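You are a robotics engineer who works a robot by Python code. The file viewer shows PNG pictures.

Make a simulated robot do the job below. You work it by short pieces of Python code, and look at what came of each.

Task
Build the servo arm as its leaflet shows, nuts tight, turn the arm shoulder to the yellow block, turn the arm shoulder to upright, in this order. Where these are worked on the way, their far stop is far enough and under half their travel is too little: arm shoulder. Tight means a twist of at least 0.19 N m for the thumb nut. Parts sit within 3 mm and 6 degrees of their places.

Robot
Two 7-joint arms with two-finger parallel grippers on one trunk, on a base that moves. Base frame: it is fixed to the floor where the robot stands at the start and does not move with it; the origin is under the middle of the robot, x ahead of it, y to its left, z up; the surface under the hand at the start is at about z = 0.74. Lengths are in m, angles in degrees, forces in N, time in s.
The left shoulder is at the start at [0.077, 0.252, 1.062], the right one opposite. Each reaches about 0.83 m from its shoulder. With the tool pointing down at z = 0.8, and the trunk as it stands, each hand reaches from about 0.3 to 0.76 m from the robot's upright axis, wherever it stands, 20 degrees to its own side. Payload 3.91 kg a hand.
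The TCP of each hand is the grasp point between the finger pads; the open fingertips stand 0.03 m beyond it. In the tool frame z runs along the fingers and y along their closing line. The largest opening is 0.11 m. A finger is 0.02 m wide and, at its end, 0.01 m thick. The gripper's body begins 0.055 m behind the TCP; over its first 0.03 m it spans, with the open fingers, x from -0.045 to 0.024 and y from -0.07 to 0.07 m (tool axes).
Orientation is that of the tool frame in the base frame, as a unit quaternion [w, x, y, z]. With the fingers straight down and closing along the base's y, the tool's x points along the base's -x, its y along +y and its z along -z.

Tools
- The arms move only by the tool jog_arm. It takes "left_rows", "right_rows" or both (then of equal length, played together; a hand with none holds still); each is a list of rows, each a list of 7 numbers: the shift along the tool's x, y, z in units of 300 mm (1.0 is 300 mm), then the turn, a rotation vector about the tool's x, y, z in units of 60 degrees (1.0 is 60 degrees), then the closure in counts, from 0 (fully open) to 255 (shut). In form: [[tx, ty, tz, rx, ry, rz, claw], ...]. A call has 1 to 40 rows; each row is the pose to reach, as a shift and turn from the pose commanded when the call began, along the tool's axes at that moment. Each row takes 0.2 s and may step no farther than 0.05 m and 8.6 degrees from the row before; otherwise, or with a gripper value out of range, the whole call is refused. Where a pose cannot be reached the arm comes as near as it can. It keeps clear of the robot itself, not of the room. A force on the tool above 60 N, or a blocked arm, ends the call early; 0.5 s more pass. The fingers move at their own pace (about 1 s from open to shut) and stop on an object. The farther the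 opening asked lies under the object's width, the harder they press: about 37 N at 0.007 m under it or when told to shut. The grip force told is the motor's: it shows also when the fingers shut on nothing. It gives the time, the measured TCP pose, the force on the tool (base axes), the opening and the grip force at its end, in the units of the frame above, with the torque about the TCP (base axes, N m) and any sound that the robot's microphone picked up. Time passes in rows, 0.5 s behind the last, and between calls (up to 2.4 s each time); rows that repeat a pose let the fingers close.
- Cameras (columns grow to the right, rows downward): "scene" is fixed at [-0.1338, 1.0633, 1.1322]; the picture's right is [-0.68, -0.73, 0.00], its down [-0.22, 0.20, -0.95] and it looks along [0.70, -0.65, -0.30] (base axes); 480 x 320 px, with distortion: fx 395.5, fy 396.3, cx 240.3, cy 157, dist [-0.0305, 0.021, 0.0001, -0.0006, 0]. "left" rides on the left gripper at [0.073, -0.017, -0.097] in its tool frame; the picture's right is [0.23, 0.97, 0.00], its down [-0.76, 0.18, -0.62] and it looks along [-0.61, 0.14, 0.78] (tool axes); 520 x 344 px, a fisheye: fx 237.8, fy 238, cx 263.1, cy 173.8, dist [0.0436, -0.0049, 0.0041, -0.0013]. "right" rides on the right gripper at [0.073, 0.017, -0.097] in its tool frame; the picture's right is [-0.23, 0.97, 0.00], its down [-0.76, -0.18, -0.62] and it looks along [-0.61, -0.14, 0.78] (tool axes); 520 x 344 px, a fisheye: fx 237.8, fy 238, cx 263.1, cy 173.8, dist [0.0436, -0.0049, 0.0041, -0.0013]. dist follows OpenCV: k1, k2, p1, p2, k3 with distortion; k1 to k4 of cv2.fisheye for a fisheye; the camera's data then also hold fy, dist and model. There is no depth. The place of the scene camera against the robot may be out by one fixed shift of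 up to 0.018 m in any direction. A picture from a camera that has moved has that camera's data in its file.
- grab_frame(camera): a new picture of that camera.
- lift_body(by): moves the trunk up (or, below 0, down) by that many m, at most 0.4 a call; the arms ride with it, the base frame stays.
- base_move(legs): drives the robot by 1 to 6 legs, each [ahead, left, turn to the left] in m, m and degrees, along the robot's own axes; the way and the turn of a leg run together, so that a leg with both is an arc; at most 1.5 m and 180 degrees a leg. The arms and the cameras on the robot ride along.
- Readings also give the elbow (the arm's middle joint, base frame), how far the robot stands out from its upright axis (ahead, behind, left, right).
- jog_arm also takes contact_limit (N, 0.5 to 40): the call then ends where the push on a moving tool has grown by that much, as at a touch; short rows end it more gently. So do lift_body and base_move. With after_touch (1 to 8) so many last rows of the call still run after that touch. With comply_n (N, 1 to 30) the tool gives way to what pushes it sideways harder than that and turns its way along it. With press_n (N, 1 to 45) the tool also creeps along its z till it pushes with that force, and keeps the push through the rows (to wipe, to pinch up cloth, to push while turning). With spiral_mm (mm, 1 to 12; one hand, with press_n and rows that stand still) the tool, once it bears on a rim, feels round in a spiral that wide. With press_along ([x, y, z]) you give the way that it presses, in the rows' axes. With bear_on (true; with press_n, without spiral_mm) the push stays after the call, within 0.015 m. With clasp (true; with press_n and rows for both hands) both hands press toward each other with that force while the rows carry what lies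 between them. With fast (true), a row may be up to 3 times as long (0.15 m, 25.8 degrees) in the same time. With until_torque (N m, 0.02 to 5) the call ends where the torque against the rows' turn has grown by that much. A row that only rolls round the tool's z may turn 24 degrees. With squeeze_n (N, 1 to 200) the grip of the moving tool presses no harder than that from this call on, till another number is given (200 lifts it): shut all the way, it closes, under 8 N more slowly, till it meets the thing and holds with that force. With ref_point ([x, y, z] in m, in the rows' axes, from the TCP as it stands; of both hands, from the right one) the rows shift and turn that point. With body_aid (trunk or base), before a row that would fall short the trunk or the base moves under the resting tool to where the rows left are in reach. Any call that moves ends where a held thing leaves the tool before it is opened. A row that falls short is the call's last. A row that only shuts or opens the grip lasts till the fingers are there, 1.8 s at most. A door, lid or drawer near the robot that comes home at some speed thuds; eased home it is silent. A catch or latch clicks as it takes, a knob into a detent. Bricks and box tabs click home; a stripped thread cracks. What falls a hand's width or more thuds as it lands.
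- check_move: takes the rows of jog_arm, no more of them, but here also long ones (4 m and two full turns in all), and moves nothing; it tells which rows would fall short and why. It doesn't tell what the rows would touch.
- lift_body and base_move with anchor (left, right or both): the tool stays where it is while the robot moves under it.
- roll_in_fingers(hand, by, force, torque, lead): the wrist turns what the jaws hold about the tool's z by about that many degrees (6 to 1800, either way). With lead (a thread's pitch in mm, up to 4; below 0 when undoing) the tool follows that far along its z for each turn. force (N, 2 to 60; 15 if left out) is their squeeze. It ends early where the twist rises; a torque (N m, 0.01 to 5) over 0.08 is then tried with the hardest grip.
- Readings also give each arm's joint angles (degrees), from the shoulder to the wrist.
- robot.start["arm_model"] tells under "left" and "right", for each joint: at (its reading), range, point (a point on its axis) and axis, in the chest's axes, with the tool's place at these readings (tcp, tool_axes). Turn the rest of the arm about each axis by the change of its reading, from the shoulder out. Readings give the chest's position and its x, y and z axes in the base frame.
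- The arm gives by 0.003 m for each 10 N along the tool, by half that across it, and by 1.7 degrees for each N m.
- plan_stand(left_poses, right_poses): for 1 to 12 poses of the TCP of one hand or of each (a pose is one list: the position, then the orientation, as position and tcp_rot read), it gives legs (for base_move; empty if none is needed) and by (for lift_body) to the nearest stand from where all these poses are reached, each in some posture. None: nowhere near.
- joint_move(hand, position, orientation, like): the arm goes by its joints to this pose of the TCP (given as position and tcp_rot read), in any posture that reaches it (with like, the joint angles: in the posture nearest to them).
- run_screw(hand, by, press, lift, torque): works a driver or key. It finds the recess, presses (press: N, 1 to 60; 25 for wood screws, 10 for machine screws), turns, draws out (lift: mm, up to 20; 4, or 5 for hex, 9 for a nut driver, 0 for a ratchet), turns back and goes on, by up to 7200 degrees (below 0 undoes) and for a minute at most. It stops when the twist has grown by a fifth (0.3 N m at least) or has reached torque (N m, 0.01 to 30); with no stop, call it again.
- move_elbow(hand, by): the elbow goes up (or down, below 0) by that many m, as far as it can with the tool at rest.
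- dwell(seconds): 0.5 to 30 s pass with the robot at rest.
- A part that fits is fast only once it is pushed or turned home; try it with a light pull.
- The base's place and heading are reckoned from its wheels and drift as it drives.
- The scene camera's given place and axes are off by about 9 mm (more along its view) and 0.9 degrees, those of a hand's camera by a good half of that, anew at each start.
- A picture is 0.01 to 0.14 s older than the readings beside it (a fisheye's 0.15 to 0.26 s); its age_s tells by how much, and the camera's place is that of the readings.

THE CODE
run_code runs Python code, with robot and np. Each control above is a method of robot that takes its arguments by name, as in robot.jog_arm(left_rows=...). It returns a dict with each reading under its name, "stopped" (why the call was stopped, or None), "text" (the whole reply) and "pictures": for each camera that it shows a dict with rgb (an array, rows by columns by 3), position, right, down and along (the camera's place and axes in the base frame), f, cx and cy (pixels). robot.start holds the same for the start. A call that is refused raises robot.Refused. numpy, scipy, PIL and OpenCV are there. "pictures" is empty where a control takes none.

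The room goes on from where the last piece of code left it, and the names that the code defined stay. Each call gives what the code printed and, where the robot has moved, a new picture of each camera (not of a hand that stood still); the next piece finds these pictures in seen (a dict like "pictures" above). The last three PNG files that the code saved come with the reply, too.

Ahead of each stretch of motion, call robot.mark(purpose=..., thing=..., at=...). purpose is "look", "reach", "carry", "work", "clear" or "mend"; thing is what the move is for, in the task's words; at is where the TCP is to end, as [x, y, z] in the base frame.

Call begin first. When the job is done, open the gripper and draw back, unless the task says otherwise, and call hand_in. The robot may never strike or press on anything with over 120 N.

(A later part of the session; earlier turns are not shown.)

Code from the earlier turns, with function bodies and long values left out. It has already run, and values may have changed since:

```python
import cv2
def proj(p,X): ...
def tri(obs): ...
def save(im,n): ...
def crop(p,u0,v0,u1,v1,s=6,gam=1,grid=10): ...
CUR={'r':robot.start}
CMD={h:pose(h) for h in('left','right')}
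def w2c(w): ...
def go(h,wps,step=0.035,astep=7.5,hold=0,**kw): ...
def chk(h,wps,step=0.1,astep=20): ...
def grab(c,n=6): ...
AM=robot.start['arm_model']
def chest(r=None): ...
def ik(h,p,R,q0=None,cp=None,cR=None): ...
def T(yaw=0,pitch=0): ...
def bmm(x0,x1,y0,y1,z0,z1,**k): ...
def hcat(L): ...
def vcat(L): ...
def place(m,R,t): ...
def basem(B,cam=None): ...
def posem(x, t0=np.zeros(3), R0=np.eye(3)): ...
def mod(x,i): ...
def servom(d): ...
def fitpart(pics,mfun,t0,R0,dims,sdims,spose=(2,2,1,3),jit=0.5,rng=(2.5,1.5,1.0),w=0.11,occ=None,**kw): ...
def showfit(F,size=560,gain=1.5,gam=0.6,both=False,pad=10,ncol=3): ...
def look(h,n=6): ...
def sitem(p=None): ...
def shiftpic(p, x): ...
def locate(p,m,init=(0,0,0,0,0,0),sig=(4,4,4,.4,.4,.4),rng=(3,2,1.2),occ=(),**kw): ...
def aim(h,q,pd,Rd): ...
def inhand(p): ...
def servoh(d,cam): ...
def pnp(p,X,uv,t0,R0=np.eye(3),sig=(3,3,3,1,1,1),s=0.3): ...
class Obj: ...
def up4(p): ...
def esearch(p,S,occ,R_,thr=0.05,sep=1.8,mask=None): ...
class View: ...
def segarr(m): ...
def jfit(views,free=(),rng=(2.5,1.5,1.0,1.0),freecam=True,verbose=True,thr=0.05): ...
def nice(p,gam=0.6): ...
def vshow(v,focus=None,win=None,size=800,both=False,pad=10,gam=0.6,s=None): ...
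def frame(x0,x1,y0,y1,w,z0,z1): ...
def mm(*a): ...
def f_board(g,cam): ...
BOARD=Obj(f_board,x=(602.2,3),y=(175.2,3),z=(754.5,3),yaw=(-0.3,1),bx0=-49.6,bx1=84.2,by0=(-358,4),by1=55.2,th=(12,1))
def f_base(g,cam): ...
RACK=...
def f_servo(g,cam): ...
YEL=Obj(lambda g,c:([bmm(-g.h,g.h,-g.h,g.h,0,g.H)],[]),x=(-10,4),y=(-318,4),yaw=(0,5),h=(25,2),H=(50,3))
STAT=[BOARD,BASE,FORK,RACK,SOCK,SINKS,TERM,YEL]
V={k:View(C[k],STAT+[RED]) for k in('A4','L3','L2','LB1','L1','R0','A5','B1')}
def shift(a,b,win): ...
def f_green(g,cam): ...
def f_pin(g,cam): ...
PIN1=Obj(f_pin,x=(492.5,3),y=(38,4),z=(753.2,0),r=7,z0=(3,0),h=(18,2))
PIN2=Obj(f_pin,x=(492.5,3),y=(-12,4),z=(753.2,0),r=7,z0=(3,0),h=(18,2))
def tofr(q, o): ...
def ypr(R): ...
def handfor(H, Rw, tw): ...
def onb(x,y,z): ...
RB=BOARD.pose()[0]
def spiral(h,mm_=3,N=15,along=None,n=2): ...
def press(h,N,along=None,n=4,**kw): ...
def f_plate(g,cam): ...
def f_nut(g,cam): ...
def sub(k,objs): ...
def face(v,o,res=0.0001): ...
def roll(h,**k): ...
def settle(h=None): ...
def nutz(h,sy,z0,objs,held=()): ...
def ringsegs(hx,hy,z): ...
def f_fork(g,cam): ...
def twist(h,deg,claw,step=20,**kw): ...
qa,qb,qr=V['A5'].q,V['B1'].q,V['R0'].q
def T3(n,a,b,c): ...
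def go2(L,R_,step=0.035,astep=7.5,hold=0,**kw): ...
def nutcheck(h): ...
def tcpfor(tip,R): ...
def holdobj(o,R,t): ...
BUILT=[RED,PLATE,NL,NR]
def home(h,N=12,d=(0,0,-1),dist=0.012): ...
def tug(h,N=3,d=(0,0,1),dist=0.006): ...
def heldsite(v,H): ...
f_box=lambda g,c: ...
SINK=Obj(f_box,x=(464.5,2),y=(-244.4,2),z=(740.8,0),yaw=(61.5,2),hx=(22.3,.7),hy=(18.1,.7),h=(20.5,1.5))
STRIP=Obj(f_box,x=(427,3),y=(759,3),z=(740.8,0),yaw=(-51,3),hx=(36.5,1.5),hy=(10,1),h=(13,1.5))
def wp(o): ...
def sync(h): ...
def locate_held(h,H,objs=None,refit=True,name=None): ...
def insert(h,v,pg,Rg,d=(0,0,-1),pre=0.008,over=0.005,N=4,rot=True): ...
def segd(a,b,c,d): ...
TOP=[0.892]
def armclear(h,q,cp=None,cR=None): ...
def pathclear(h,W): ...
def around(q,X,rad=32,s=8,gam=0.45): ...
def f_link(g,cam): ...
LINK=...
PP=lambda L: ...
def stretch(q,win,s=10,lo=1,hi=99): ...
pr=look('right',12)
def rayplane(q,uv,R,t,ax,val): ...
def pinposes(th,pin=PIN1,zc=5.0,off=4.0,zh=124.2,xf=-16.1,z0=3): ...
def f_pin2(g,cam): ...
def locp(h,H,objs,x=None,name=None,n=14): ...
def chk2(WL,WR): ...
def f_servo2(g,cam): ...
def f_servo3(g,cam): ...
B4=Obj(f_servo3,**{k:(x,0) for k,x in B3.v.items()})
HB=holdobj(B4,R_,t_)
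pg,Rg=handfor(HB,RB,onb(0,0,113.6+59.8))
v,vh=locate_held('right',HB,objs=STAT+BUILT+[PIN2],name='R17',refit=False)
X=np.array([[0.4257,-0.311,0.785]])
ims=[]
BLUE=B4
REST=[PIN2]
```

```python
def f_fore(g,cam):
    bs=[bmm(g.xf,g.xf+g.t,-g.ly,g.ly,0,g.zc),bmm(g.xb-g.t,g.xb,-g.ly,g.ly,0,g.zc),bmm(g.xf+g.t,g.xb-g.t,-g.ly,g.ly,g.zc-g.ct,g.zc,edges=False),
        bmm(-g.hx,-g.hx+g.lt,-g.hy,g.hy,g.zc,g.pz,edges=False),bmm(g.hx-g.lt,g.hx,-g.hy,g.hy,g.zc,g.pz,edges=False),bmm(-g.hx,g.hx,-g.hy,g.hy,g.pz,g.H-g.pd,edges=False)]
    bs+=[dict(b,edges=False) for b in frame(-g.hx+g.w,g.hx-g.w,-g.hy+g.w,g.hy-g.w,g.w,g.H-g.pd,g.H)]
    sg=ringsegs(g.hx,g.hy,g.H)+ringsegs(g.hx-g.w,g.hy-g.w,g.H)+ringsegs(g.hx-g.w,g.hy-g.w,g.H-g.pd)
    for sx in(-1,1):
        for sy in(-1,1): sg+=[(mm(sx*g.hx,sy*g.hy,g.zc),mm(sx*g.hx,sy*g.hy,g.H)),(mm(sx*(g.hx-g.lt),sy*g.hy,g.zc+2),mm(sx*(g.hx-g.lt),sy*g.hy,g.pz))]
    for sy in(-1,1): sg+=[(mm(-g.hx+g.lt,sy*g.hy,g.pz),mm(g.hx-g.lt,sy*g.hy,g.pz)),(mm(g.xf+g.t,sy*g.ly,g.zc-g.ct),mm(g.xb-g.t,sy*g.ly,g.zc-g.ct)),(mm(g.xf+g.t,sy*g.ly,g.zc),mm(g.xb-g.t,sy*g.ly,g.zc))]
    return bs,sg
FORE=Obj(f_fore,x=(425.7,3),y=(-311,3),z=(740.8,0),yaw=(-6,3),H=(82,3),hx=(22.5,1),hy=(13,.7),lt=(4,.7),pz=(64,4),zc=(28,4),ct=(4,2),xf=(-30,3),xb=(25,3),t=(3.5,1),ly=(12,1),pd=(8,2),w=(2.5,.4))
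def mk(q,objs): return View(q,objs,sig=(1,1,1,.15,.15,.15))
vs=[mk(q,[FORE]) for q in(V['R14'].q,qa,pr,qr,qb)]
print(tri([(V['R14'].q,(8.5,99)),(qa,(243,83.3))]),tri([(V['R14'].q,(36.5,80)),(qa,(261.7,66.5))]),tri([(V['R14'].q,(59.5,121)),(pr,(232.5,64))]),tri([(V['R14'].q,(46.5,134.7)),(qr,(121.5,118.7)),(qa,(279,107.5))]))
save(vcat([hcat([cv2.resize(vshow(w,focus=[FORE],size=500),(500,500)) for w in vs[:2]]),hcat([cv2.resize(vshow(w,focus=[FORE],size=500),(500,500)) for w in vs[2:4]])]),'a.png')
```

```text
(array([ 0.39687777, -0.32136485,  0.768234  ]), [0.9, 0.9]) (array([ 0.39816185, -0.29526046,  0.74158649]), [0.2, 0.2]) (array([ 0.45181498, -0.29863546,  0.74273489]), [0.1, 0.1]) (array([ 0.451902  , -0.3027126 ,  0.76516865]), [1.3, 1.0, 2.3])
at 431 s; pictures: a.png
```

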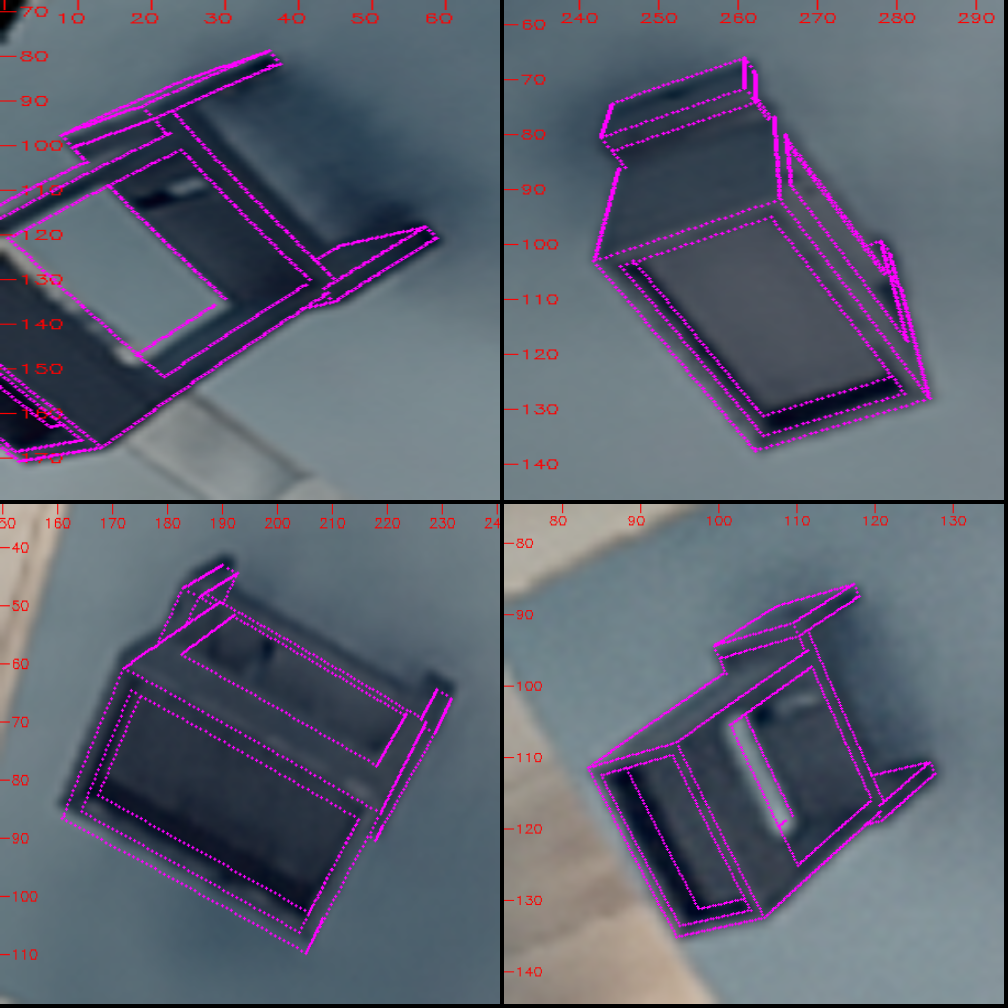

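```python
def f_fore(g,cam):
    bs=[bmm(g.xf,g.xf+g.t,-g.ly,g.ly,0,g.zl),bmm(g.xb-g.t,g.xb,-g.ly,g.ly,0,g.zl),bmm(g.xf+g.t,g.xb-g.t,-g.ly,g.ly,g.zc-g.ct,g.zc,edges=False),
        bmm(-g.hx,-g.hx+g.lt,-g.hy,g.hy,g.zc,g.pz,edges=False),bmm(g.hx-g.lt,g.hx,-g.hy,g.hy,g.zc,g.pz,edges=False),bmm(-g.hx,g.hx,-g.hy,g.hy,g.pz,g.H-g.pd,edges=False)]
    bs+=[dict(b,edges=False) for b in frame(-g.hx+g.w,g.hx-g.w,-g.hy+g.w,g.hy-g.w,g.w,g.H-g.pd,g.H)]
    sg=ringsegs(g.hx,g.hy,g.H)+ringsegs(g.hx-g.w,g.hy-g.w,g.H)+ringsegs(g.hx-g.w,g.hy-g.w,g.H-g.pd)
    for sx in(-1,1):
        for sy in(-1,1): sg+=[(mm(sx*g.hx,sy*g.hy,g.zl),mm(sx*g.hx,sy*g.hy,g.H)),(mm(sx*(g.hx-g.lt),sy*g.hy,g.zc+2),mm(sx*(g.hx-g.lt),sy*g.hy,g.pz))]
    for sy in(-1,1): sg+=[(mm(-g.hx+g.lt,sy*g.hy,g.pz),mm(g.hx-g.lt,sy*g.hy,g.pz)),(mm(g.xf+g.t,sy*g.ly,g.zc-g.ct),mm(g.xb-g.t,sy*g.ly,g.zc-g.ct)),(mm(-g.hx+g.lt,sy*g.ly,g.zc),mm(g.hx-g.lt,sy*g.ly,g.zc))]
    return bs,sg
FORE.fn=f_fore; FORE.set(zl=(27,2),zc=(25,3),ct=(3.5,1),pd=(9,2),pz=(65,3))
vs=[mk(q,[FORE]) for q in(V['R14'].q,qa,pr,qr,qb)]
jfit(vs,[FORE],rng=(3,2.5,1.5,1,1))
save(vcat([hcat([cv2.resize(vshow(w,focus=[FORE],size=500),(500,500)) for w in vs[:2]]),hcat([cv2.resize(vshow(w,focus=[FORE],size=500),(500,500)) for w in vs[2:4]])]),'a.png')
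R_,t_=FORE.pose()
print('hole',rayplane(vs[1].q,(252.3,72.5),R_,t_,0,FORE.v['xf']))
for uv in[(18,114),(27.5,107.5),(17.5,112),(28,110)]: print('slot',rayplane(vs[0].q,uv,R_,t_,2,FORE.v['zc']))
```

```text
x=425.69(0.5) y=-310.91(0.7) yaw=-5.52(0.2) H=81.01(0.6) hx=23.18(0.1) hy=13.31(0.1) lt=3.43(0.1) pz=65.70(0.6) zc=26.41(0.7) ct=7.20(0.3) xf=-29.88(0.2) xb=26.04(0.1) t=0.04(0.1) ly=13.16(0.1) pd=12.82(0.3) w=2.12(0.1) zl=28.27(0.9)
view 0 [-0.27  1.27  0.2  -0.04  0.08  0.1 ] sd [0.68 0.75 0.66 0.12 0.11 0.12] n 171 med 0.13
view 1 [ 0.23 -0.7  -0.68  0.01  0.11  0.03] sd [0.7  0.7  0.74 0.14 0.11 0.12] n 154 med 0.15
view 2 [ 0.5  -1.48 -0.27  0.   -0.02 -0.08] sd [0.62 0.64 0.6  0.13 0.1  0.11] n 305 med 0.13
view 3 [-0.19  0.26 -0.36 -0.03  0.02  0.04] sd [0.79 0.86 0.86 0.13 0.12 0.1 ] n 85 med 0.13
view 4 [-0.27  0.64 -0.12  0.02  0.05  0.08] sd [0.66 0.69 0.69 0.14 0.11 0.12] n 140 med 0.12
hole [-29.87576218  -0.42158453   9.53090424]
slot [ -9.55450307 -11.25935459  26.40848988]
slot [-11.1178813   11.02275333  26.40848988]
slot [-11.80335625 -10.01649012  26.40848988]
slot [-8.47355305  9.48202848 26.40848988]
at 431 s; pictures: a.png
```

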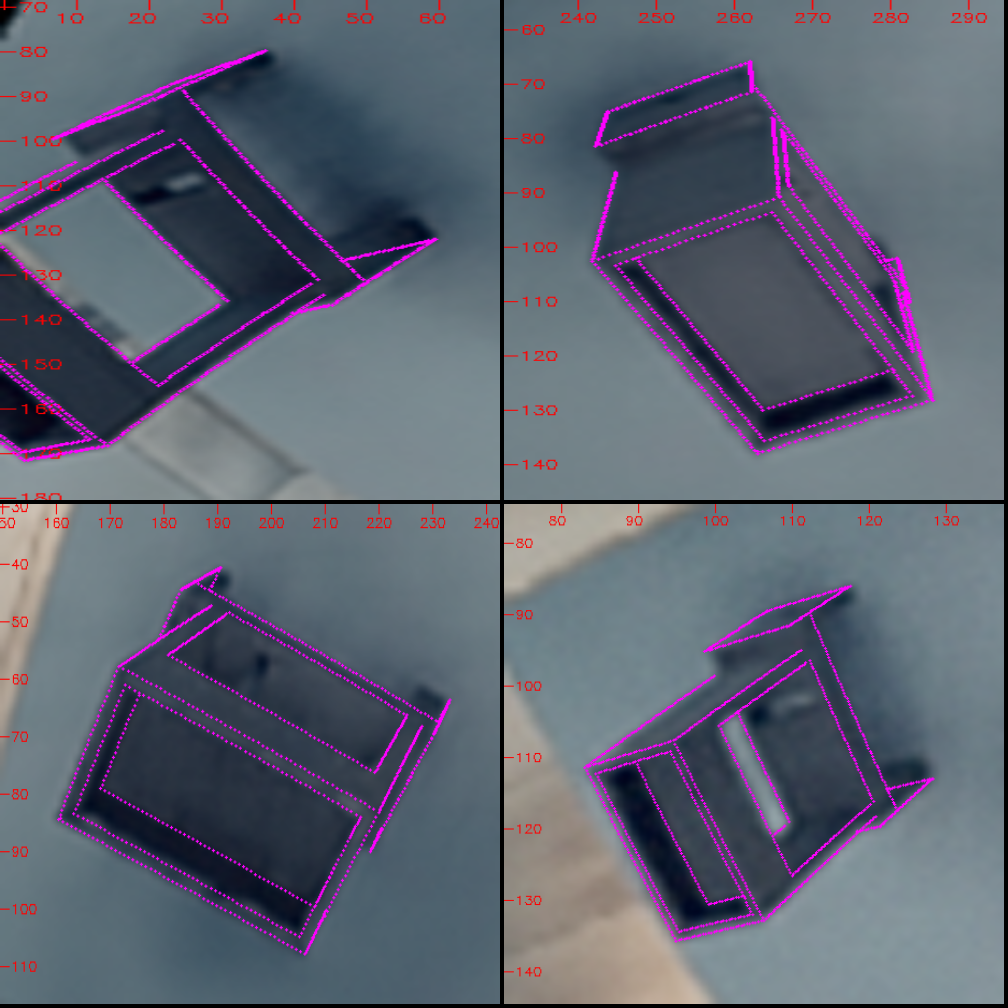

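```python
FORE.set(t=(4,0),ly=(13,.5)); jfit(vs,[FORE],rng=(2,1.5,1,1),verbose=False); print({k:round(x,1) for k,x in FORE.v.items()})
cp,cR=chest(); print(cp,np.round(cR,2)); print(np.array(AM['right']['range']),np.array(AM['left']['range']))
tests=[('right',[0.424,-0.311,0.837],T(-5.5,5)),('right',[0.6,0.175,1.08],T(0,5)),('right',[0.498,-0.015,0.789],T(0,-27)),('right',[0.515,0.175,0.967],T(0,63)),
('right',[0.406,-0.205,0.772],T(-26,0)),('right',[0.6,0.175,1.12],T(0,0)),('right',[0.491,-0.18,0.83],T(0,0)),('right',[0.491,-0.18,0.83],T(-90,0)),('right',[0.56,0.175,1.24],T(0,0)),('right',[0.63,0.175,1.24],T(-90,0)),
('left',[0.42,0.355,0.79],T(-90,0)),('left',[0.6,0.175,1.11],T(0,0)),('left',[0.464,0.274,0.78],T(-10,0)),('left',[0.6,0.175,1.18],T(0,0))]
for dz in(0,0.08,0.13,0.18):
    print('dz',dz)
    for h,p_,R_ in tests:
        q,e=ik(h,p_,R_,cp=cp+[0,0,dz],cR=cR); print('  ',h,p_,q,e)
```

```text
{'x': np.float64(425.7), 'y': np.float64(-310.8), 'z': 740.8, 'yaw': np.float64(-5.5), 'H': np.float64(81.1), 'hx': np.float64(23.2), 'hy': np.float64(13.3), 'lt': np.float64(3.4), 'pz': np.float64(65.9), 'zc': np.float64(26.6), 'ct': np.float64(7.3), 'xf': np.float64(-29.8), 'xb': np.float64(26.0), 't': 4.0, 'ly': np.float64(13.1), 'pd': np.float64(12.8), 'w': np.float64(2.1), 'zl': np.float64(28.4)}
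[0.1694 0.0896 1.0753] [[ 0.85  0.    0.53]
 [-0.    1.   -0.  ]
 [-0.53  0.    0.85]]
[[ -66.  170.]
 [ -23.  147.]
 [-147.  147.]
 [   2.  144.]
 [-164.  164.]
 [-115.  115.]
 [-172.  172.]] [[ -66.  170.]
 [ -23.  147.]
 [-147.  147.]
 [   2.  144.]
 [-164.  164.]
 [-115.  115.]
 [-172.  172.]]
dz 0
   right [0.424, -0.311, 0.837] [ 128.   99. -105.  141. -101.   82. -131.] 0.0
   right [0.6, 0.175, 1.08] [ 149.   -4.  -90.   69.  -69.   96. -105.] 0.0
   right [0.498, -0.015, 0.789] [ 121.   28. -107.  105.  -69.   80. -109.] 0.0
   right [0.515, 0.175, 0.967] [ 148.  -12. -105.  120. -124.  102.  -47.] 0.0
   right [0.406, -0.205, 0.772] [  37.   57.  -20.  143. -119.  109.  -98.] 10.8
   right [0.6, 0.175, 1.12] [ 151.   -7.  -87.   58.  -65.  104. -111.] 0.0
   right [0.491, -0.18, 0.83] [ 133.   64. -112.  133.  -95.   78. -111.] 0.0
   right [0.491, -0.18, 0.83] [ 131.   64. -110.  133.  -95.   79.  -21.] 0.0
   right [0.56, 0.175, 1.24] [ 167.  -14.  -92.   40.  -50.  114. -118.] 0.0
   right [0.63, 0.175, 1.24] [ 165.  -22. -105.   18.  -47.  114.  -45.] 19.7
   left [0.42, 0.355, 0.79] [ 142.   63. -134.  143.   76.  -68.  -11.] 9.5
   left [0.6, 0.175, 1.11] [ 160.   22. -102.   88.  125.  -95.   64.] 0.0
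   left [0.464, 0.274, 0.78] [ 115.   49. -102.  135.   74.  -81.   78.] 0.0
   left [0.6, 0.175, 1.18] [ 165.   18. -101.   77.  129. -103.   59.] 0.0
dz 0.08
   right [0.424, -0.311, 0.837] [ 120.   94. -115.  137. -115.   69. -127.] 0.0
   right [0.6, 0.175, 1.08] [ 143.   -2.  -94.   78.  -74.   89. -101.] 0.0
   right [0.498, -0.015, 0.789] [ 114.   25. -112.   98.  -75.   75. -112.] 0.0
   right [0.515, 0.175, 0.967] [ 139.  -17. -115.  117. -133.  103.  -41.] 0.0
   right [0.406, -0.205, 0.772] [ 113.   69. -123.  137. -126.   66.  -77.] 0.0
   right [0.6, 0.175, 1.12] [ 145.   -4.  -91.   70.  -68.   95. -106.] 0.0
   right [0.491, -0.18, 0.83] [ 126.   60. -120.  129. -106.   68. -108.] 0.0
   right [0.491, -0.18, 0.83] [ 119.   62. -112.  129. -107.   72.  -20.] 0.0
   right [0.56, 0.175, 1.24] [ 156.   -6.  -84.   62.  -61.  107. -105.] 0.0
   right [0.63, 0.175, 1.24] [156. -15. -94.  36. -59. 108. -35.] 0.0
   left [0.42, 0.355, 0.79] [ 111.   65. -117.  138.   58.  -70.   -9.] 0.0
   left [0.6, 0.175, 1.11] [ 153.   24. -103.   96.  118.  -87.   68.] 0.0
   left [0.464, 0.274, 0.78] [ 101.   48. -102.  128.   61.  -78.   75.] 0.0
   left [0.6, 0.175, 1.18] [ 160.   22. -102.   89.  124.  -94.   64.] 0.0
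dz 0.13
   right [0.424, -0.311, 0.837] [ 116.   89. -121.  132. -122.   61. -123.] 0.0
   right [0.6, 0.175, 1.08] [139.  -2. -98.  81. -77.  84. -99.] 0.0
   right [0.498, -0.015, 0.789] [ 109.   23. -114.   93.  -78.   71. -115.] 0.0
   right [0.515, 0.175, 0.967] [ 132.  -19. -121.  114. -138.  103.  -39.] 0.0
   right [0.406, -0.205, 0.772] [ 105.   65. -124.  131. -132.   60.  -75.] 0.0
   right [0.6, 0.175, 1.12] [ 141.   -3.  -94.   74.  -71.   90. -104.] 0.0
   right [0.491, -0.18, 0.83] [ 121.   57. -124.  124. -112.   62. -107.] 0.0
   right [0.491, -0.18, 0.83] [ 111.   60. -112.  124. -114.   68.  -19.] 0.0
   right [0.56, 0.175, 1.24] [ 151.   -4.  -86.   71.  -63.  101. -102.] 0.0
   right [0.63, 0.175, 1.24] [154. -10. -98.  50. -58. 100. -29.] 0.0
   left [0.42, 0.355, 0.79] [ 104.   61. -118.  132.   51.  -66.   -8.] 0.0
   left [0.6, 0.175, 1.11] [ 147.   25. -104.  100.  112.  -84.   71.] 0.0
   left [0.464, 0.274, 0.78] [  93.   46. -102.  122.   55.  -75.   73.] 0.0
   left [0.6, 0.175, 1.18] [ 155.   24. -103.   95.  120.  -89.   67.] 0.0
dz 0.18
   right [0.424, -0.311, 0.837] [ 113.   83. -127.  126. -128.   52. -117.] 0.0
   right [0.6, 0.175, 1.08] [ 135.   -2. -101.   82.  -81.   80.  -97.] 0.0
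   right [0.498, -0.015, 0.789] [ 103.   20. -115.   85.  -80.   69. -119.] 0.0
   right [0.515, 0.175, 0.967] [ 125.  -21. -127.  109. -143.  102.  -37.] 0.0
   right [0.406, -0.205, 0.772] [  98.   60. -123.  123. -137.   56.  -73.] 0.0
   right [0.6, 0.175, 1.12] [ 137.   -2.  -97.   77.  -74.   86. -102.] 0.0
   right [0.491, -0.18, 0.83] [ 115.   53. -126.  118. -117.   57. -105.] 0.0
   right [0.491, -0.18, 0.83] [ 103.   57. -111.  118. -119.   64.  -20.] 0.0
   right [0.56, 0.175, 1.24] [148.  -2. -89.  77. -65.  96. -99.] 0.0
   right [0.63, 0.175, 1.24] [ 151.   -8. -100.   58.  -59.   93.  -26.] 0.0
   left [0.42, 0.355, 0.79] [  97.   58. -118.  124.   46.  -61.   -8.] 0.0
   left [0.6, 0.175, 1.11] [ 141.   26. -104.  102.  105.  -81.   73.] 0.0
   left [0.464, 0.274, 0.78] [  87.   44. -102.  115.   50.  -71.   71.] 0.0
   left [0.6, 0.175, 1.18] [ 150.   25. -104.   99.  114.  -85.   70.] 0.0
at 431 s; pictures: none, as the robot has not moved
```

```python
robot.mark(purpose='clear',thing='blue servo',at=[0.598,0.1745,1.10])
r=go('right',[(CMD['right'][0],None,w2c(0.04))],hold=1)
r=robot.lift_body(by=0.12); CUR['r']=r; print(r['text']); sync('left'); sync('right')
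```

```text
t 431.5 stopped: None | p [0.5983 0.1745 0.9809] z [ 0.094 -0.006 -0.996] y [-0.006  1.    -0.006] F [-0.5, 0.0, 0.0] M [-0.01, 0.01, -0.01] w 0.0404 gf 0.0 q [141.6, -1.9, -95.7, 79.2, -75.1, 87.0, -100.5]
   > right joints allow a turn about the tool's z of: [240.0, -70.0]
time: 433.5
left_position: [0.4758, 0.3706, 1.039]
left_tcp_rot: [0.001, 0.709, 0.705, -0.003]
left_ft_force: [0.0, -0.1, 0.4]
left_moment: [0.02, 0.0, 0.01]
left_gripper_width: 0.0399
left_finger_force: 0.0
left_joint angles: [94.1, 64.3, -62.7, 130.8, 92.6, -103.5, -25.1]
left_elbow: [0.3234, 0.6324, 1.1546]
right_position: [0.6005, 0.1738, 1.1006]
right_tcp_rot: [0.047, -0.004, 0.999, -0.003]
right_ft_force: [0.1, -0.4, -0.9]
right_moment: [0.0, -0.03, 0.0]
right_gripper_width: 0.0404
right_finger_force: 0.0
right_joint angles: [122.5, -3.1, -87.8, 72.6, -84.8, 94.0, -104.6]
right_elbow: [0.4794, -0.1145, 1.256]
trunk travel left (down, up): [-0.448, 0.067]
robot x, y, heading: [0.1076, 0.0892, -0.1]
stands out: [0.53, 0.28, 0.612, 0.31]
chest position: [0.1399, 0.0893, 1.1963]
chest axes: [[0.934, -0.0025, -0.3574], [0.0026, 1.0, 0.0], [0.3574, -0.0009, 0.934]]
at 434 s; pictures: scene, right, left
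```

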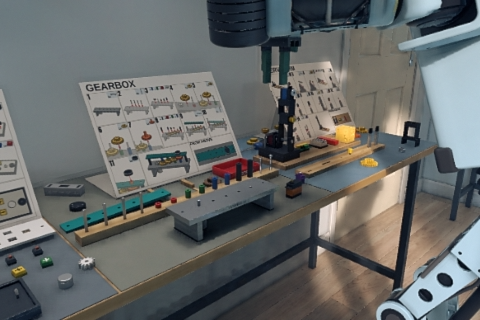

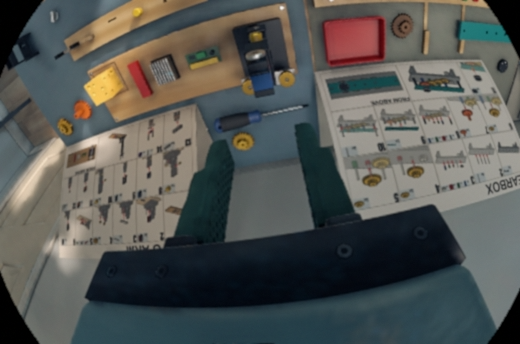

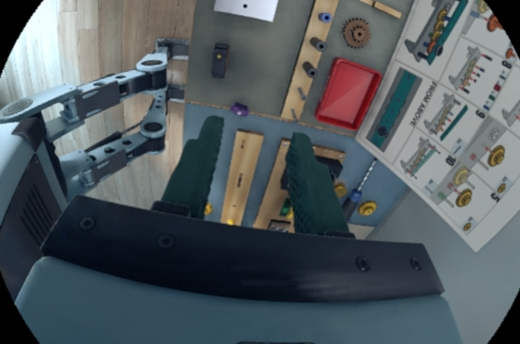

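```python
L27=look('left',10); p=look('right',10); v=View(p,STAT+BUILT+REST,sig=(2,2,2,.3,.3,.3)); jfit([v],rng=(3,2,1.5,1)); V['R18']=v
pf=np.array([FORE.v['x'],FORE.v['y'],FORE.v['z']])*1e-3; Rf=T(FORE.v['yaw'],5); gf=tcpfor(pf+[0,0,FORE.v['H']*1e-3-0.014],Rf); print(gf)
Wf=[([0.54,0.0,1.05],T(-2,5),None),([0.45,-0.23,0.935],Rf,w2c(0.044)),(gf+[0,0,0.038],Rf,None)]
pathclear('right',Wf+[(gf,Rf,None)]); chk('right',Wf+[(gf,Rf,None)])
robot.mark(purpose='reach',thing='forearm link',at=[float(a) for a in gf])
r=go('right',Wf,step=0.04,hold=2)
p=look('right',10); v=View(p,[FORE],sig=(1.5,1.5,1.5,.25,.25,.25)); jfit([v],rng=(4,2.5,1.5,1)); V['R19']=v
save(vshow(v,focus=[FORE],both=True,pad=15),'a.png')
```

```text
view 0 [ 0.78 -0.03  1.05  0.06  0.01 -0.09] sd [0.28 0.2  0.29 0.03 0.04 0.03] n 851 med 0.13
[ 0.42316478 -0.31055277  0.83662212]
[0.54 0.   1.05] [119.  29. -90. 113. -87.  91. -95.] 0.0 [0.471 0.262] [ 0.46  -0.299  1.232]
[ 0.45  -0.23   0.935] [ 108.   77. -101.  137. -106.   79. -112.] 0.0 [0.52  0.402] [ 0.26  -0.481  1.178]
[ 0.423 -0.311  0.875] [ 102.   89. -107.  132. -113.   68. -127.] 0.0 [0.52  0.467] [ 0.19  -0.495  1.175]
[ 0.423 -0.311  0.837] [  98.   86. -111.  129. -118.   62. -125.] 0.0 [0.52  0.462] [ 0.205 -0.493  1.167]
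every row is in reach
t 437.1 stopped: None | p [ 0.421  -0.31    0.8756] z [ 0.086 -0.01  -0.996] y [ 0.098  0.995 -0.002] F [0.2, -0.9, -0.7] M [0.02, 0.03, -0.01] w 0.0442 gf 0.2 q [97.3, 89.6, -103.3, 132.4, -113.2, 67.5, -127.0]
   > right joints allow a turn about the tool's z of: [300.0, -40.0]
view 0 [ 1.13 -2.23 -2.21  0.06  0.22  0.23] sd [0.35 0.45 0.27 0.13 0.1  0.1 ] n 282 med 0.22
at 437 s; pictures: scene, right, a.png
```

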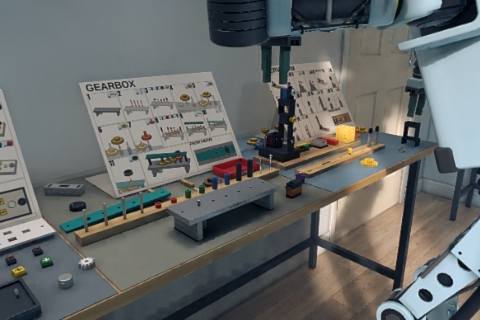

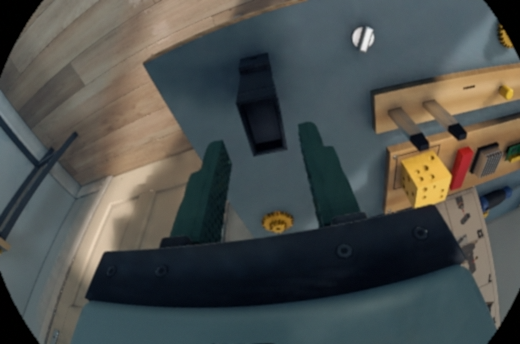

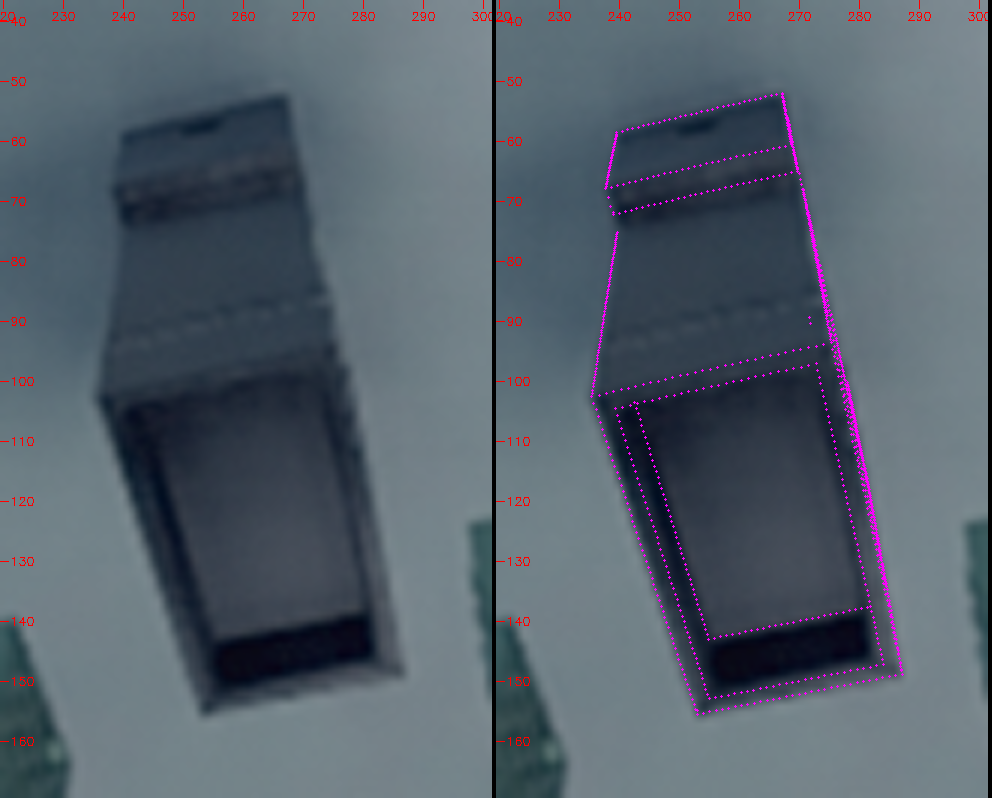

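```python
v=View(p,[FORE,RACK,BOARD,YEL,STRIP,SINK],sig=(1.5,1.5,1.5,.25,.25,.25),x=v.x); jfit([v]+vs,[FORE],rng=(2,1.5,1,1)); V['R19']=v
pf=np.array([FORE.v['x'],FORE.v['y'],FORE.v['z']])*1e-3; Rf=T(FORE.v['yaw'],5); gf=tcpfor(pf+[0,0,FORE.v['H']*1e-3-0.014],Rf)
pc,Rc=aim('right',v.q,gf,Rf); print(gf,pc)
r=go('right',[(pc+[0,0,0.012],Rc,None,0.02),(pc,Rc,w2c(0.036),0.012)],hold=1)
r=go('right',[(pc,Rc,255)],squeeze_n=12)
r=go('right',[(pc,Rc,255)],squeeze_n=35,hold=1)
p=look('right'); R_,t_=tofr(dict(tp=gf,tR=Rf),FORE); HF=holdobj(FORE,R_,t_)
for k in('x','z'): HF.sd[k]=2
vh=View(inhand(p),[HF]); jfit([vh],[HF],freecam=False,rng=(3,2,1,1)); save(vshow(vh,focus=[HF],both=True),'b.png'); print(t_)
v=View(p,[RACK,BOARD,YEL,STRIP,SINK],sig=(1.5,1.5,1.5,.25,.25,.25),held=[HF]); jfit([v],rng=(3,2,1,1)); V['R20']=v
```

```text
x=426.49(0.3) y=-311.15(0.2) yaw=-5.40(0.1) H=80.79(0.4) hx=23.23(0.1) hy=13.18(0.0) lt=3.47(0.1) pz=65.47(0.5) zc=26.32(0.6) ct=7.45(0.2) xf=-29.84(0.1) xb=26.11(0.1) ly=12.96(0.1) pd=12.37(0.2) w=2.12(0.1) zl=24.40(0.6)
view 0 [ 1.84 -2.1  -3.27  0.04  0.08  0.03] sd [0.36 0.36 0.48 0.05 0.09 0.07] n 815 med 0.13
view 1 [0.2  1.07 0.08 0.   0.03 0.11] sd [0.61 0.73 0.63 0.12 0.12 0.12] n 167 med 0.13
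view 2 [ 0.61 -0.63 -0.64  0.01  0.02 -0.01] sd [0.58 0.57 0.71 0.14 0.11 0.12] n 146 med 0.22
view 3 [ 1.13 -1.66 -0.22  0.05 -0.06 -0.09] sd [0.51 0.49 0.53 0.13 0.11 0.11] n 289 med 0.16
view 4 [ 0.06  0.35 -0.13  0.02 -0.03  0.04] sd [0.76 0.84 0.84 0.13 0.11 0.1 ] n 86 med 0.13
view 5 [ 0.18  0.47 -0.13  0.01 -0.04  0.06] sd [0.59 0.65 0.66 0.14 0.11 0.11] n 117 med 0.12
[ 0.42399449 -0.31091141  0.83628534] [ 0.42506513 -0.31026561  0.836981  ]
t 438.2 stopped: None | p [ 0.4216 -0.3103  0.8371] z [ 0.086 -0.008 -0.996] y [0.098 0.995 0.   ] F [0.1, 0.1, -0.1] M [0.02, 0.0, -0.01] w 0.0366 gf 0.1 q [92.9, 86.1, -105.6, 128.8, -118.0, 62.4, -124.6]
   > right joints allow a turn about the tool's z of: [290.0, -40.0]
t 439.3 stopped: None | p [ 0.4216 -0.3102  0.8372] z [ 0.086 -0.008 -0.996] y [0.098 0.995 0.   ] F [0.2, 0.1, 0.8] M [0.04, 0.01, -0.03] w 0.0261 gf 11.1 q [92.9, 86.2, -105.6, 128.8, -118.0, 62.4, -124.6]
   > right joints allow a turn about the tool's z of: [290.0, -40.0]
t 439.8 stopped: None | p [ 0.4216 -0.3102  0.8372] z [ 0.086 -0.008 -0.996] y [0.098 0.995 0.   ] F [1.0, 0.3, -0.3] M [0.0, 0.02, -0.02] w 0.0263 gf 36.5 q [92.9, 86.2, -105.6, 128.8, -118.0, 62.4, -124.6]
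   > right joints allow a turn about the tool's z of: [290.0, -40.0]
   x=-5.38(0.1) y=-1.05(0.1) z=-95.84(0.2) yaw=0.16(0.2) pitch=4.98(0.1) roll=-0.81(0.1)
view 0 [-0.  0.  0.  0.  0.  0.] sd [0. 0. 0. 0. 0. 0.] n 291 med 0.16
[-0.00582156  0.         -0.09534075]
view 0 [ 0.86 -0.7  -2.22  0.04 -0.28 -0.19] sd [0.4  0.39 0.73 0.07 0.12 0.09] n 426 med 0.14
at 440 s; pictures: scene, right, b.png
```

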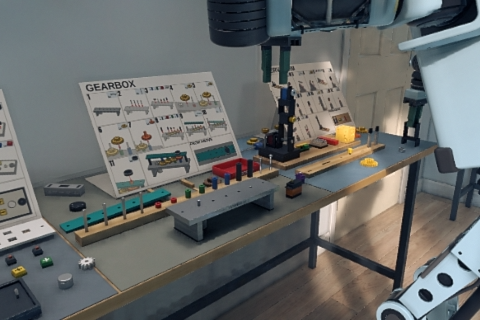

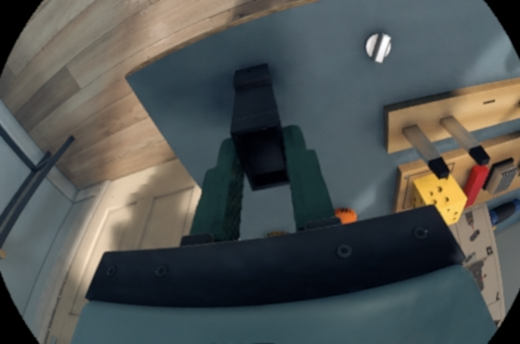

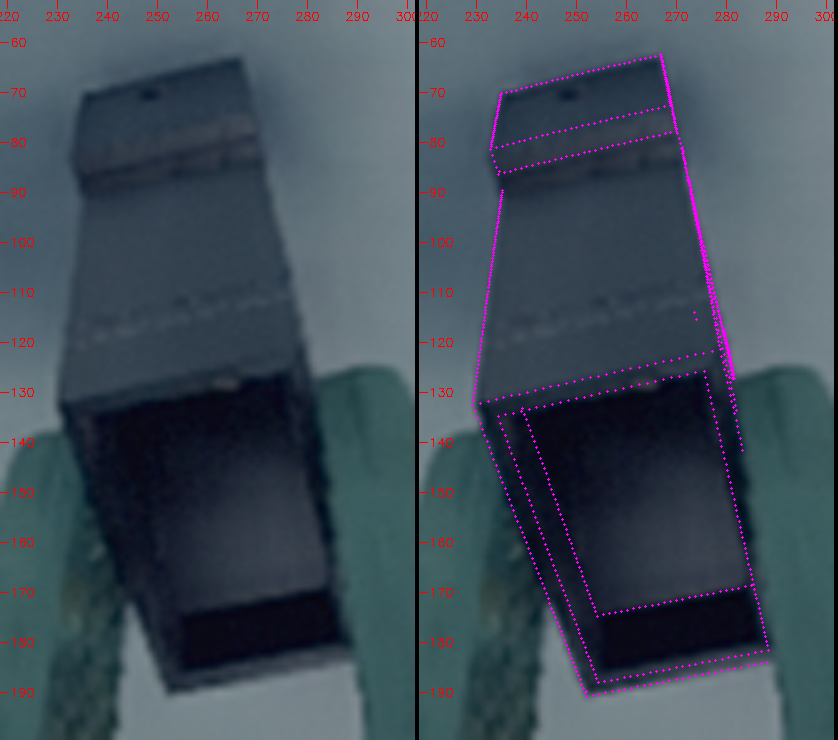

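```python
gf2,Rf2=handfor(HF,RB,onb(0,0,193.3)); print(gf2)
pc,Rc=CMD['right']
Wf2=[(pc+[0,0,0.025],Rc,None,0.015),([0.44,-0.265,0.95],Rc,None),([0.53,-0.02,1.065],Rf2,None),(gf2+[-0.008,-0.04,0.045],Rf2,None),(gf2+[0,0,0.034],Rf2,None,0.022)]
chk('right',Wf2+[(gf2,Rf2,None)])
robot.mark(purpose='carry',thing='forearm link',at=[float(a) for a in gf2])
r=go('right',Wf2,hold=2)
v,vh=locate_held('right',HF,objs=STAT+BUILT+REST,name='R21'); heldsite(v,HF)
save(vshow(v,focus=[HF,LINK,PIN1],both=True,pad=20),'b.png'); save(vshow(vh,focus=[HF],both=True),'a.png')
ps=grab('scene',20); save(crop(ps,260,50,320,125,11,gam=0.6),'c.png')
```

```text
[0.59820473 0.17437405 1.0446198 ]
every row is in reach
t 444.7 stopped: None | p [0.5967 0.1747 1.0791] z [ 0.09   0.013 -0.996] y [0.013 1.    0.015] F [0.7, -0.2, -1.5] M [0.0, 0.01, 0.02] w 0.0263 gf 36.2 q [119.7, -2.3, -87.9, 74.8, -86.7, 92.1, -102.1]
   > right joints allow a turn about the tool's z of: [280.0, -70.0]
   x=-5.25(0.1) y=-0.94(0.1) z=-95.62(0.2) yaw=0.27(0.2) pitch=4.79(0.1) roll=-0.82(0.1)
view 0 [-0.  0.  0.  0.  0.  0.] sd [0. 0. 0. 0. 0. 0.] n 296 med 0.15
view 0 [ 1.01 -0.01 -0.33  0.04 -0.05 -0.01] sd [0.38 0.36 0.34 0.03 0.06 0.05] n 814 med 0.13
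held part in site [ -0.6   1.1 229.1] [-0.34 -0.28 -0.01]
at 445 s; pictures: scene, right, b.png, a.png, c.png
```

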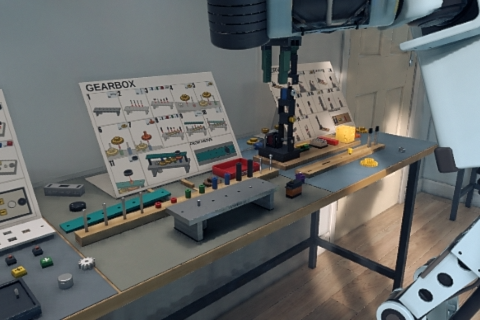

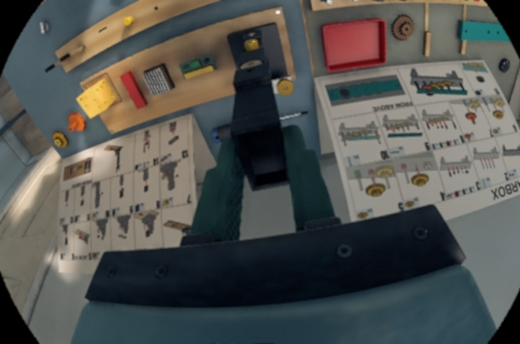

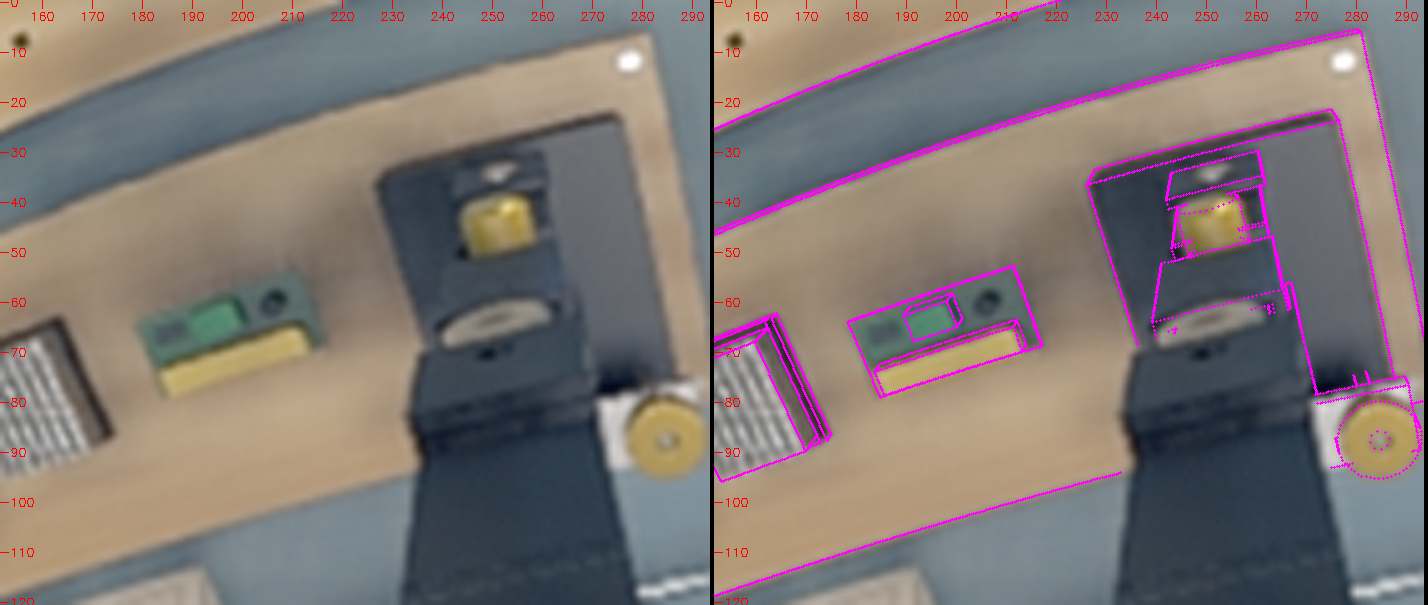

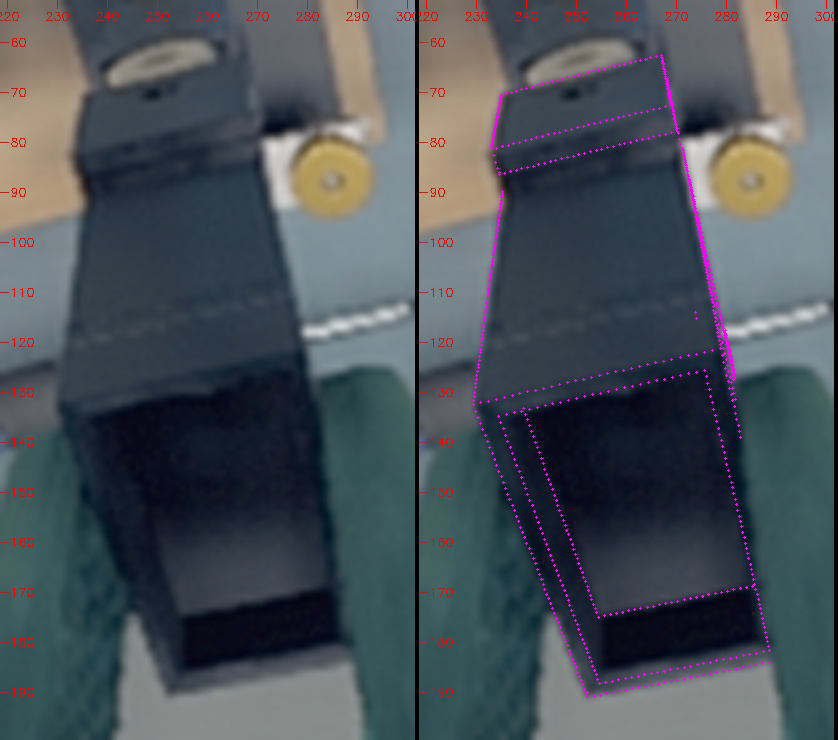

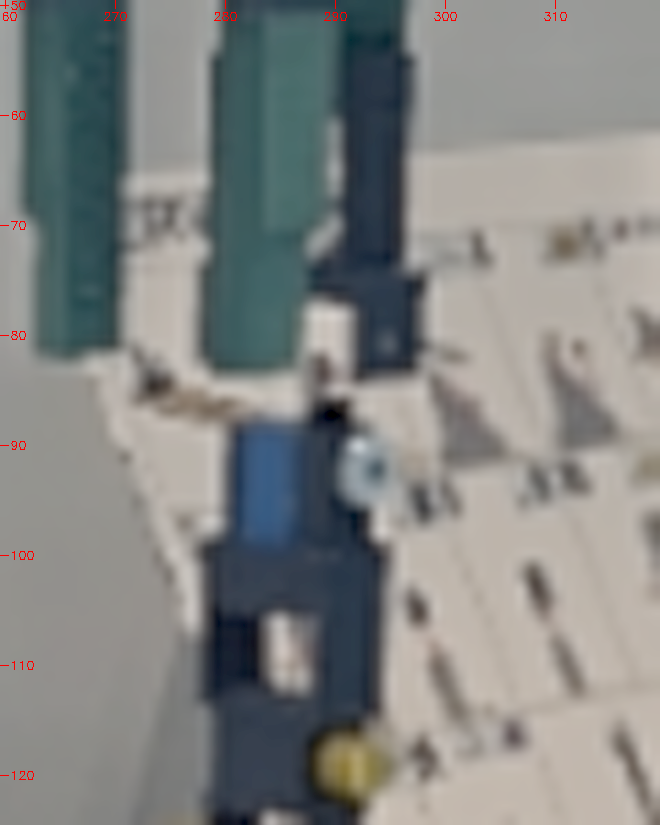

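```python
pg,Rg=handfor(HF,RB,onb(0,0,193.3))
r=insert('right',v,pg,Rg,pre=0.028,over=0.004,N=4)
```

```text
t 447.9 stopped: stopped in row 14 (right hand): the force on the tool changed by as much as was asked; the commanded pose now lies on the row's line, as far along as the tool got | p [0.5972 0.173  1.0453] z [ 0.082  0.022 -0.996] y [0.003 1.    0.022] F [-1.8, 1.4, -2.9] M [0.1, 0.04, -0.03] w 0.0263 gf 36.3 q [117.5, -1.5, -90.7, 76.0, -87.7, 88.6, -102.3]
   > right joints allow a turn about the tool's z of: [270.0, -70.0]
   > heard: snap
   > stopped in row 14 (right hand): the force on the tool changed by as much as was asked; the commanded pose now lies on the row's line, as far along as the tool got
from goal mm [-0.6 -0.5  2. ]
at 448 s; pictures: scene, right
```

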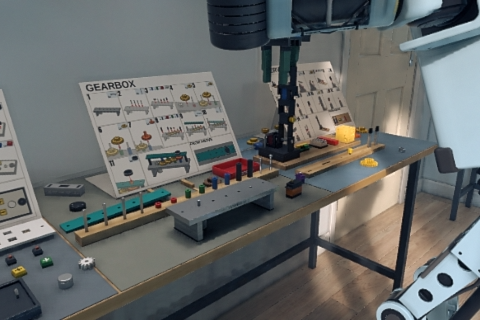

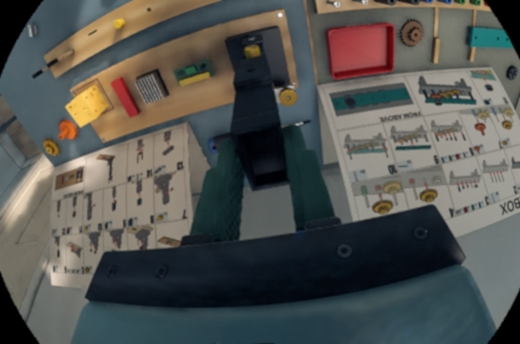

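```python
robot.mark(purpose='work',thing='forearm link',at=[float(a) for a in pg])
r=home('right',12); r=tug('right',3)
v,vh=locate_held('right',HF,objs=STAT+BUILT+REST,name='R22'); Rw,tw=heldsite(v,HF)
Rh,th_=HF.pose(); print('hole',rayplane(vh.q,(249.0,70.3),Rh,th_,0,FORE.v['xf']))
gp,Rp,gi,Ri=pinposes(27,pin=PIN2,zc=7.0,off=3.8,z0=4.7,zh=203.5,xf=-29.8)
pc,Rc=CMD['right']
Wp=[(pc+[0,0,0.028],None,None),([0.56,0.10,1.06],T(0,0),w2c(0.03)),([0.505,0.0,0.90],T(0,-24),None),(gp+[0,0,0.03],Rp,None,0.025)]
Wq=[(gp,Rp,None),(gp+[0,0,0.024],Rp,None),(gp+[0,0.04,0.08],T(0,-10),None),([0.505,0.13,0.945],T(0,28),None),(gi-[0.026,0,0],Ri,None),(gi,Ri,None)]
pathclear('right',Wp+Wq); chk('right',Wp+Wq)
```

```text
t 449.2 stopped: stopped in row 4 (right hand): the force on the tool changed by as much as was asked; the commanded pose now lies on the row's line, as far along as the tool got | p [0.5973 0.173  1.0453] z [ 0.082  0.022 -0.996] y [0.003 1.    0.022] F [-4.0, 0.6, -0.3] M [0.01, 0.05, 0.0] w 0.0263 gf 36.5 q [117.5, -1.6, -90.6, 75.9, -87.7, 88.6, -102.4]
   > right joints allow a turn about the tool's z of: [270.0, -70.0]
   > stopped in row 4 (right hand): the force on the tool changed by as much as was asked; the commanded pose now lies on the row's line, as far along as the tool got
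moved mm [0.1 0.  0. ]
t 450.2 stopped: stopped in row 3 (right hand): the force on the tool changed by as much as was asked; the commanded pose now lies on the row's line, as far along as the tool got | p [0.5973 0.173  1.0454] z [ 0.082  0.02  -0.996] y [0.003 1.    0.02 ] F [-3.1, 1.2, 0.3] M [0.06, -0.02, 0.04] w 0.0263 gf 36.3 q [117.4, -1.6, -90.6, 75.9, -87.8, 88.7, -102.4]
   > right joints allow a turn about the tool's z of: [270.0, -70.0]
   > stopped in row 3 (right hand): the force on the tool changed by as much as was asked; the commanded pose now lies on the row's line, as far along as the tool got
moved mm [0.  0.  0.1]
   x=-5.76(0.2) y=-0.52(0.1) z=-95.15(0.2) yaw=-0.17(0.2) pitch=4.96(0.1) roll=-0.67(0.1)
view 0 [-0.  0. -0.  0.  0.  0.] sd [0. 0. 0. 0. 0. 0.] n 299 med 0.25
view 0 [ 0.43 -0.11  0.01  0.05 -0.1   0.12] sd [0.43 0.3  0.31 0.03 0.07 0.05] n 838 med 0.12
held part in site [ -0.5   0.4 195.9] [-0.24  0.23  0.51]
hole [-29.841313    -1.88003706   9.76170131]
[0.597 0.173 1.073] [ 120.   -2.  -89.   75.  -86.   91. -103.] 0.0 [0.338 0.224] [ 0.483 -0.121  1.243]
[0.56 0.1  1.06] [118.  11. -89.  93. -82.  92. -99.] 0.0 [0.389 0.219] [ 0.486 -0.197  1.232]
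[0.505 0.    0.9  ] [ 101.   25.  -96.   97.  -78.   88. -110.] 0.0 [0.421 0.139] [ 0.465 -0.276  1.133]
[ 0.498 -0.015  0.82 ] [  93.   25. -100.   90.  -82.   84. -116.] 0.0 [0.412 0.131] [ 0.453 -0.277  1.089]
[ 0.498 -0.015  0.79 ] [  90.   24. -101.   86.  -84.   82. -118.] 0.0 [0.405 0.135] [ 0.449 -0.271  1.072]
[ 0.498 -0.015  0.814] [  92.   25. -100.   89.  -82.   84. -117.] 0.0 [0.412 0.134] [ 0.451 -0.277  1.083]
[0.498 0.025 0.87 ] [ 98.  24. -98. 105. -95.  82. -99.] 0.0 [0.411 0.123] [ 0.463 -0.271  1.115]
[0.505 0.13  0.945] [ 105.    6.  -99.  114. -125.   93.  -70.] 0.0 [0.325 0.171] [ 0.488 -0.168  1.151]
[0.513 0.175 0.966] [ 109.  -10. -113.  112. -152.  108.  -55.] 0.0 [0.263 0.195] [ 0.479 -0.078  1.168]
[0.539 0.175 0.966] [ 110.   -8. -114.  109. -153.  104.  -57.] 0.0 [0.273 0.175] [ 0.482 -0.089  1.173]
every row is in reach
at 450 s; pictures: scene
```

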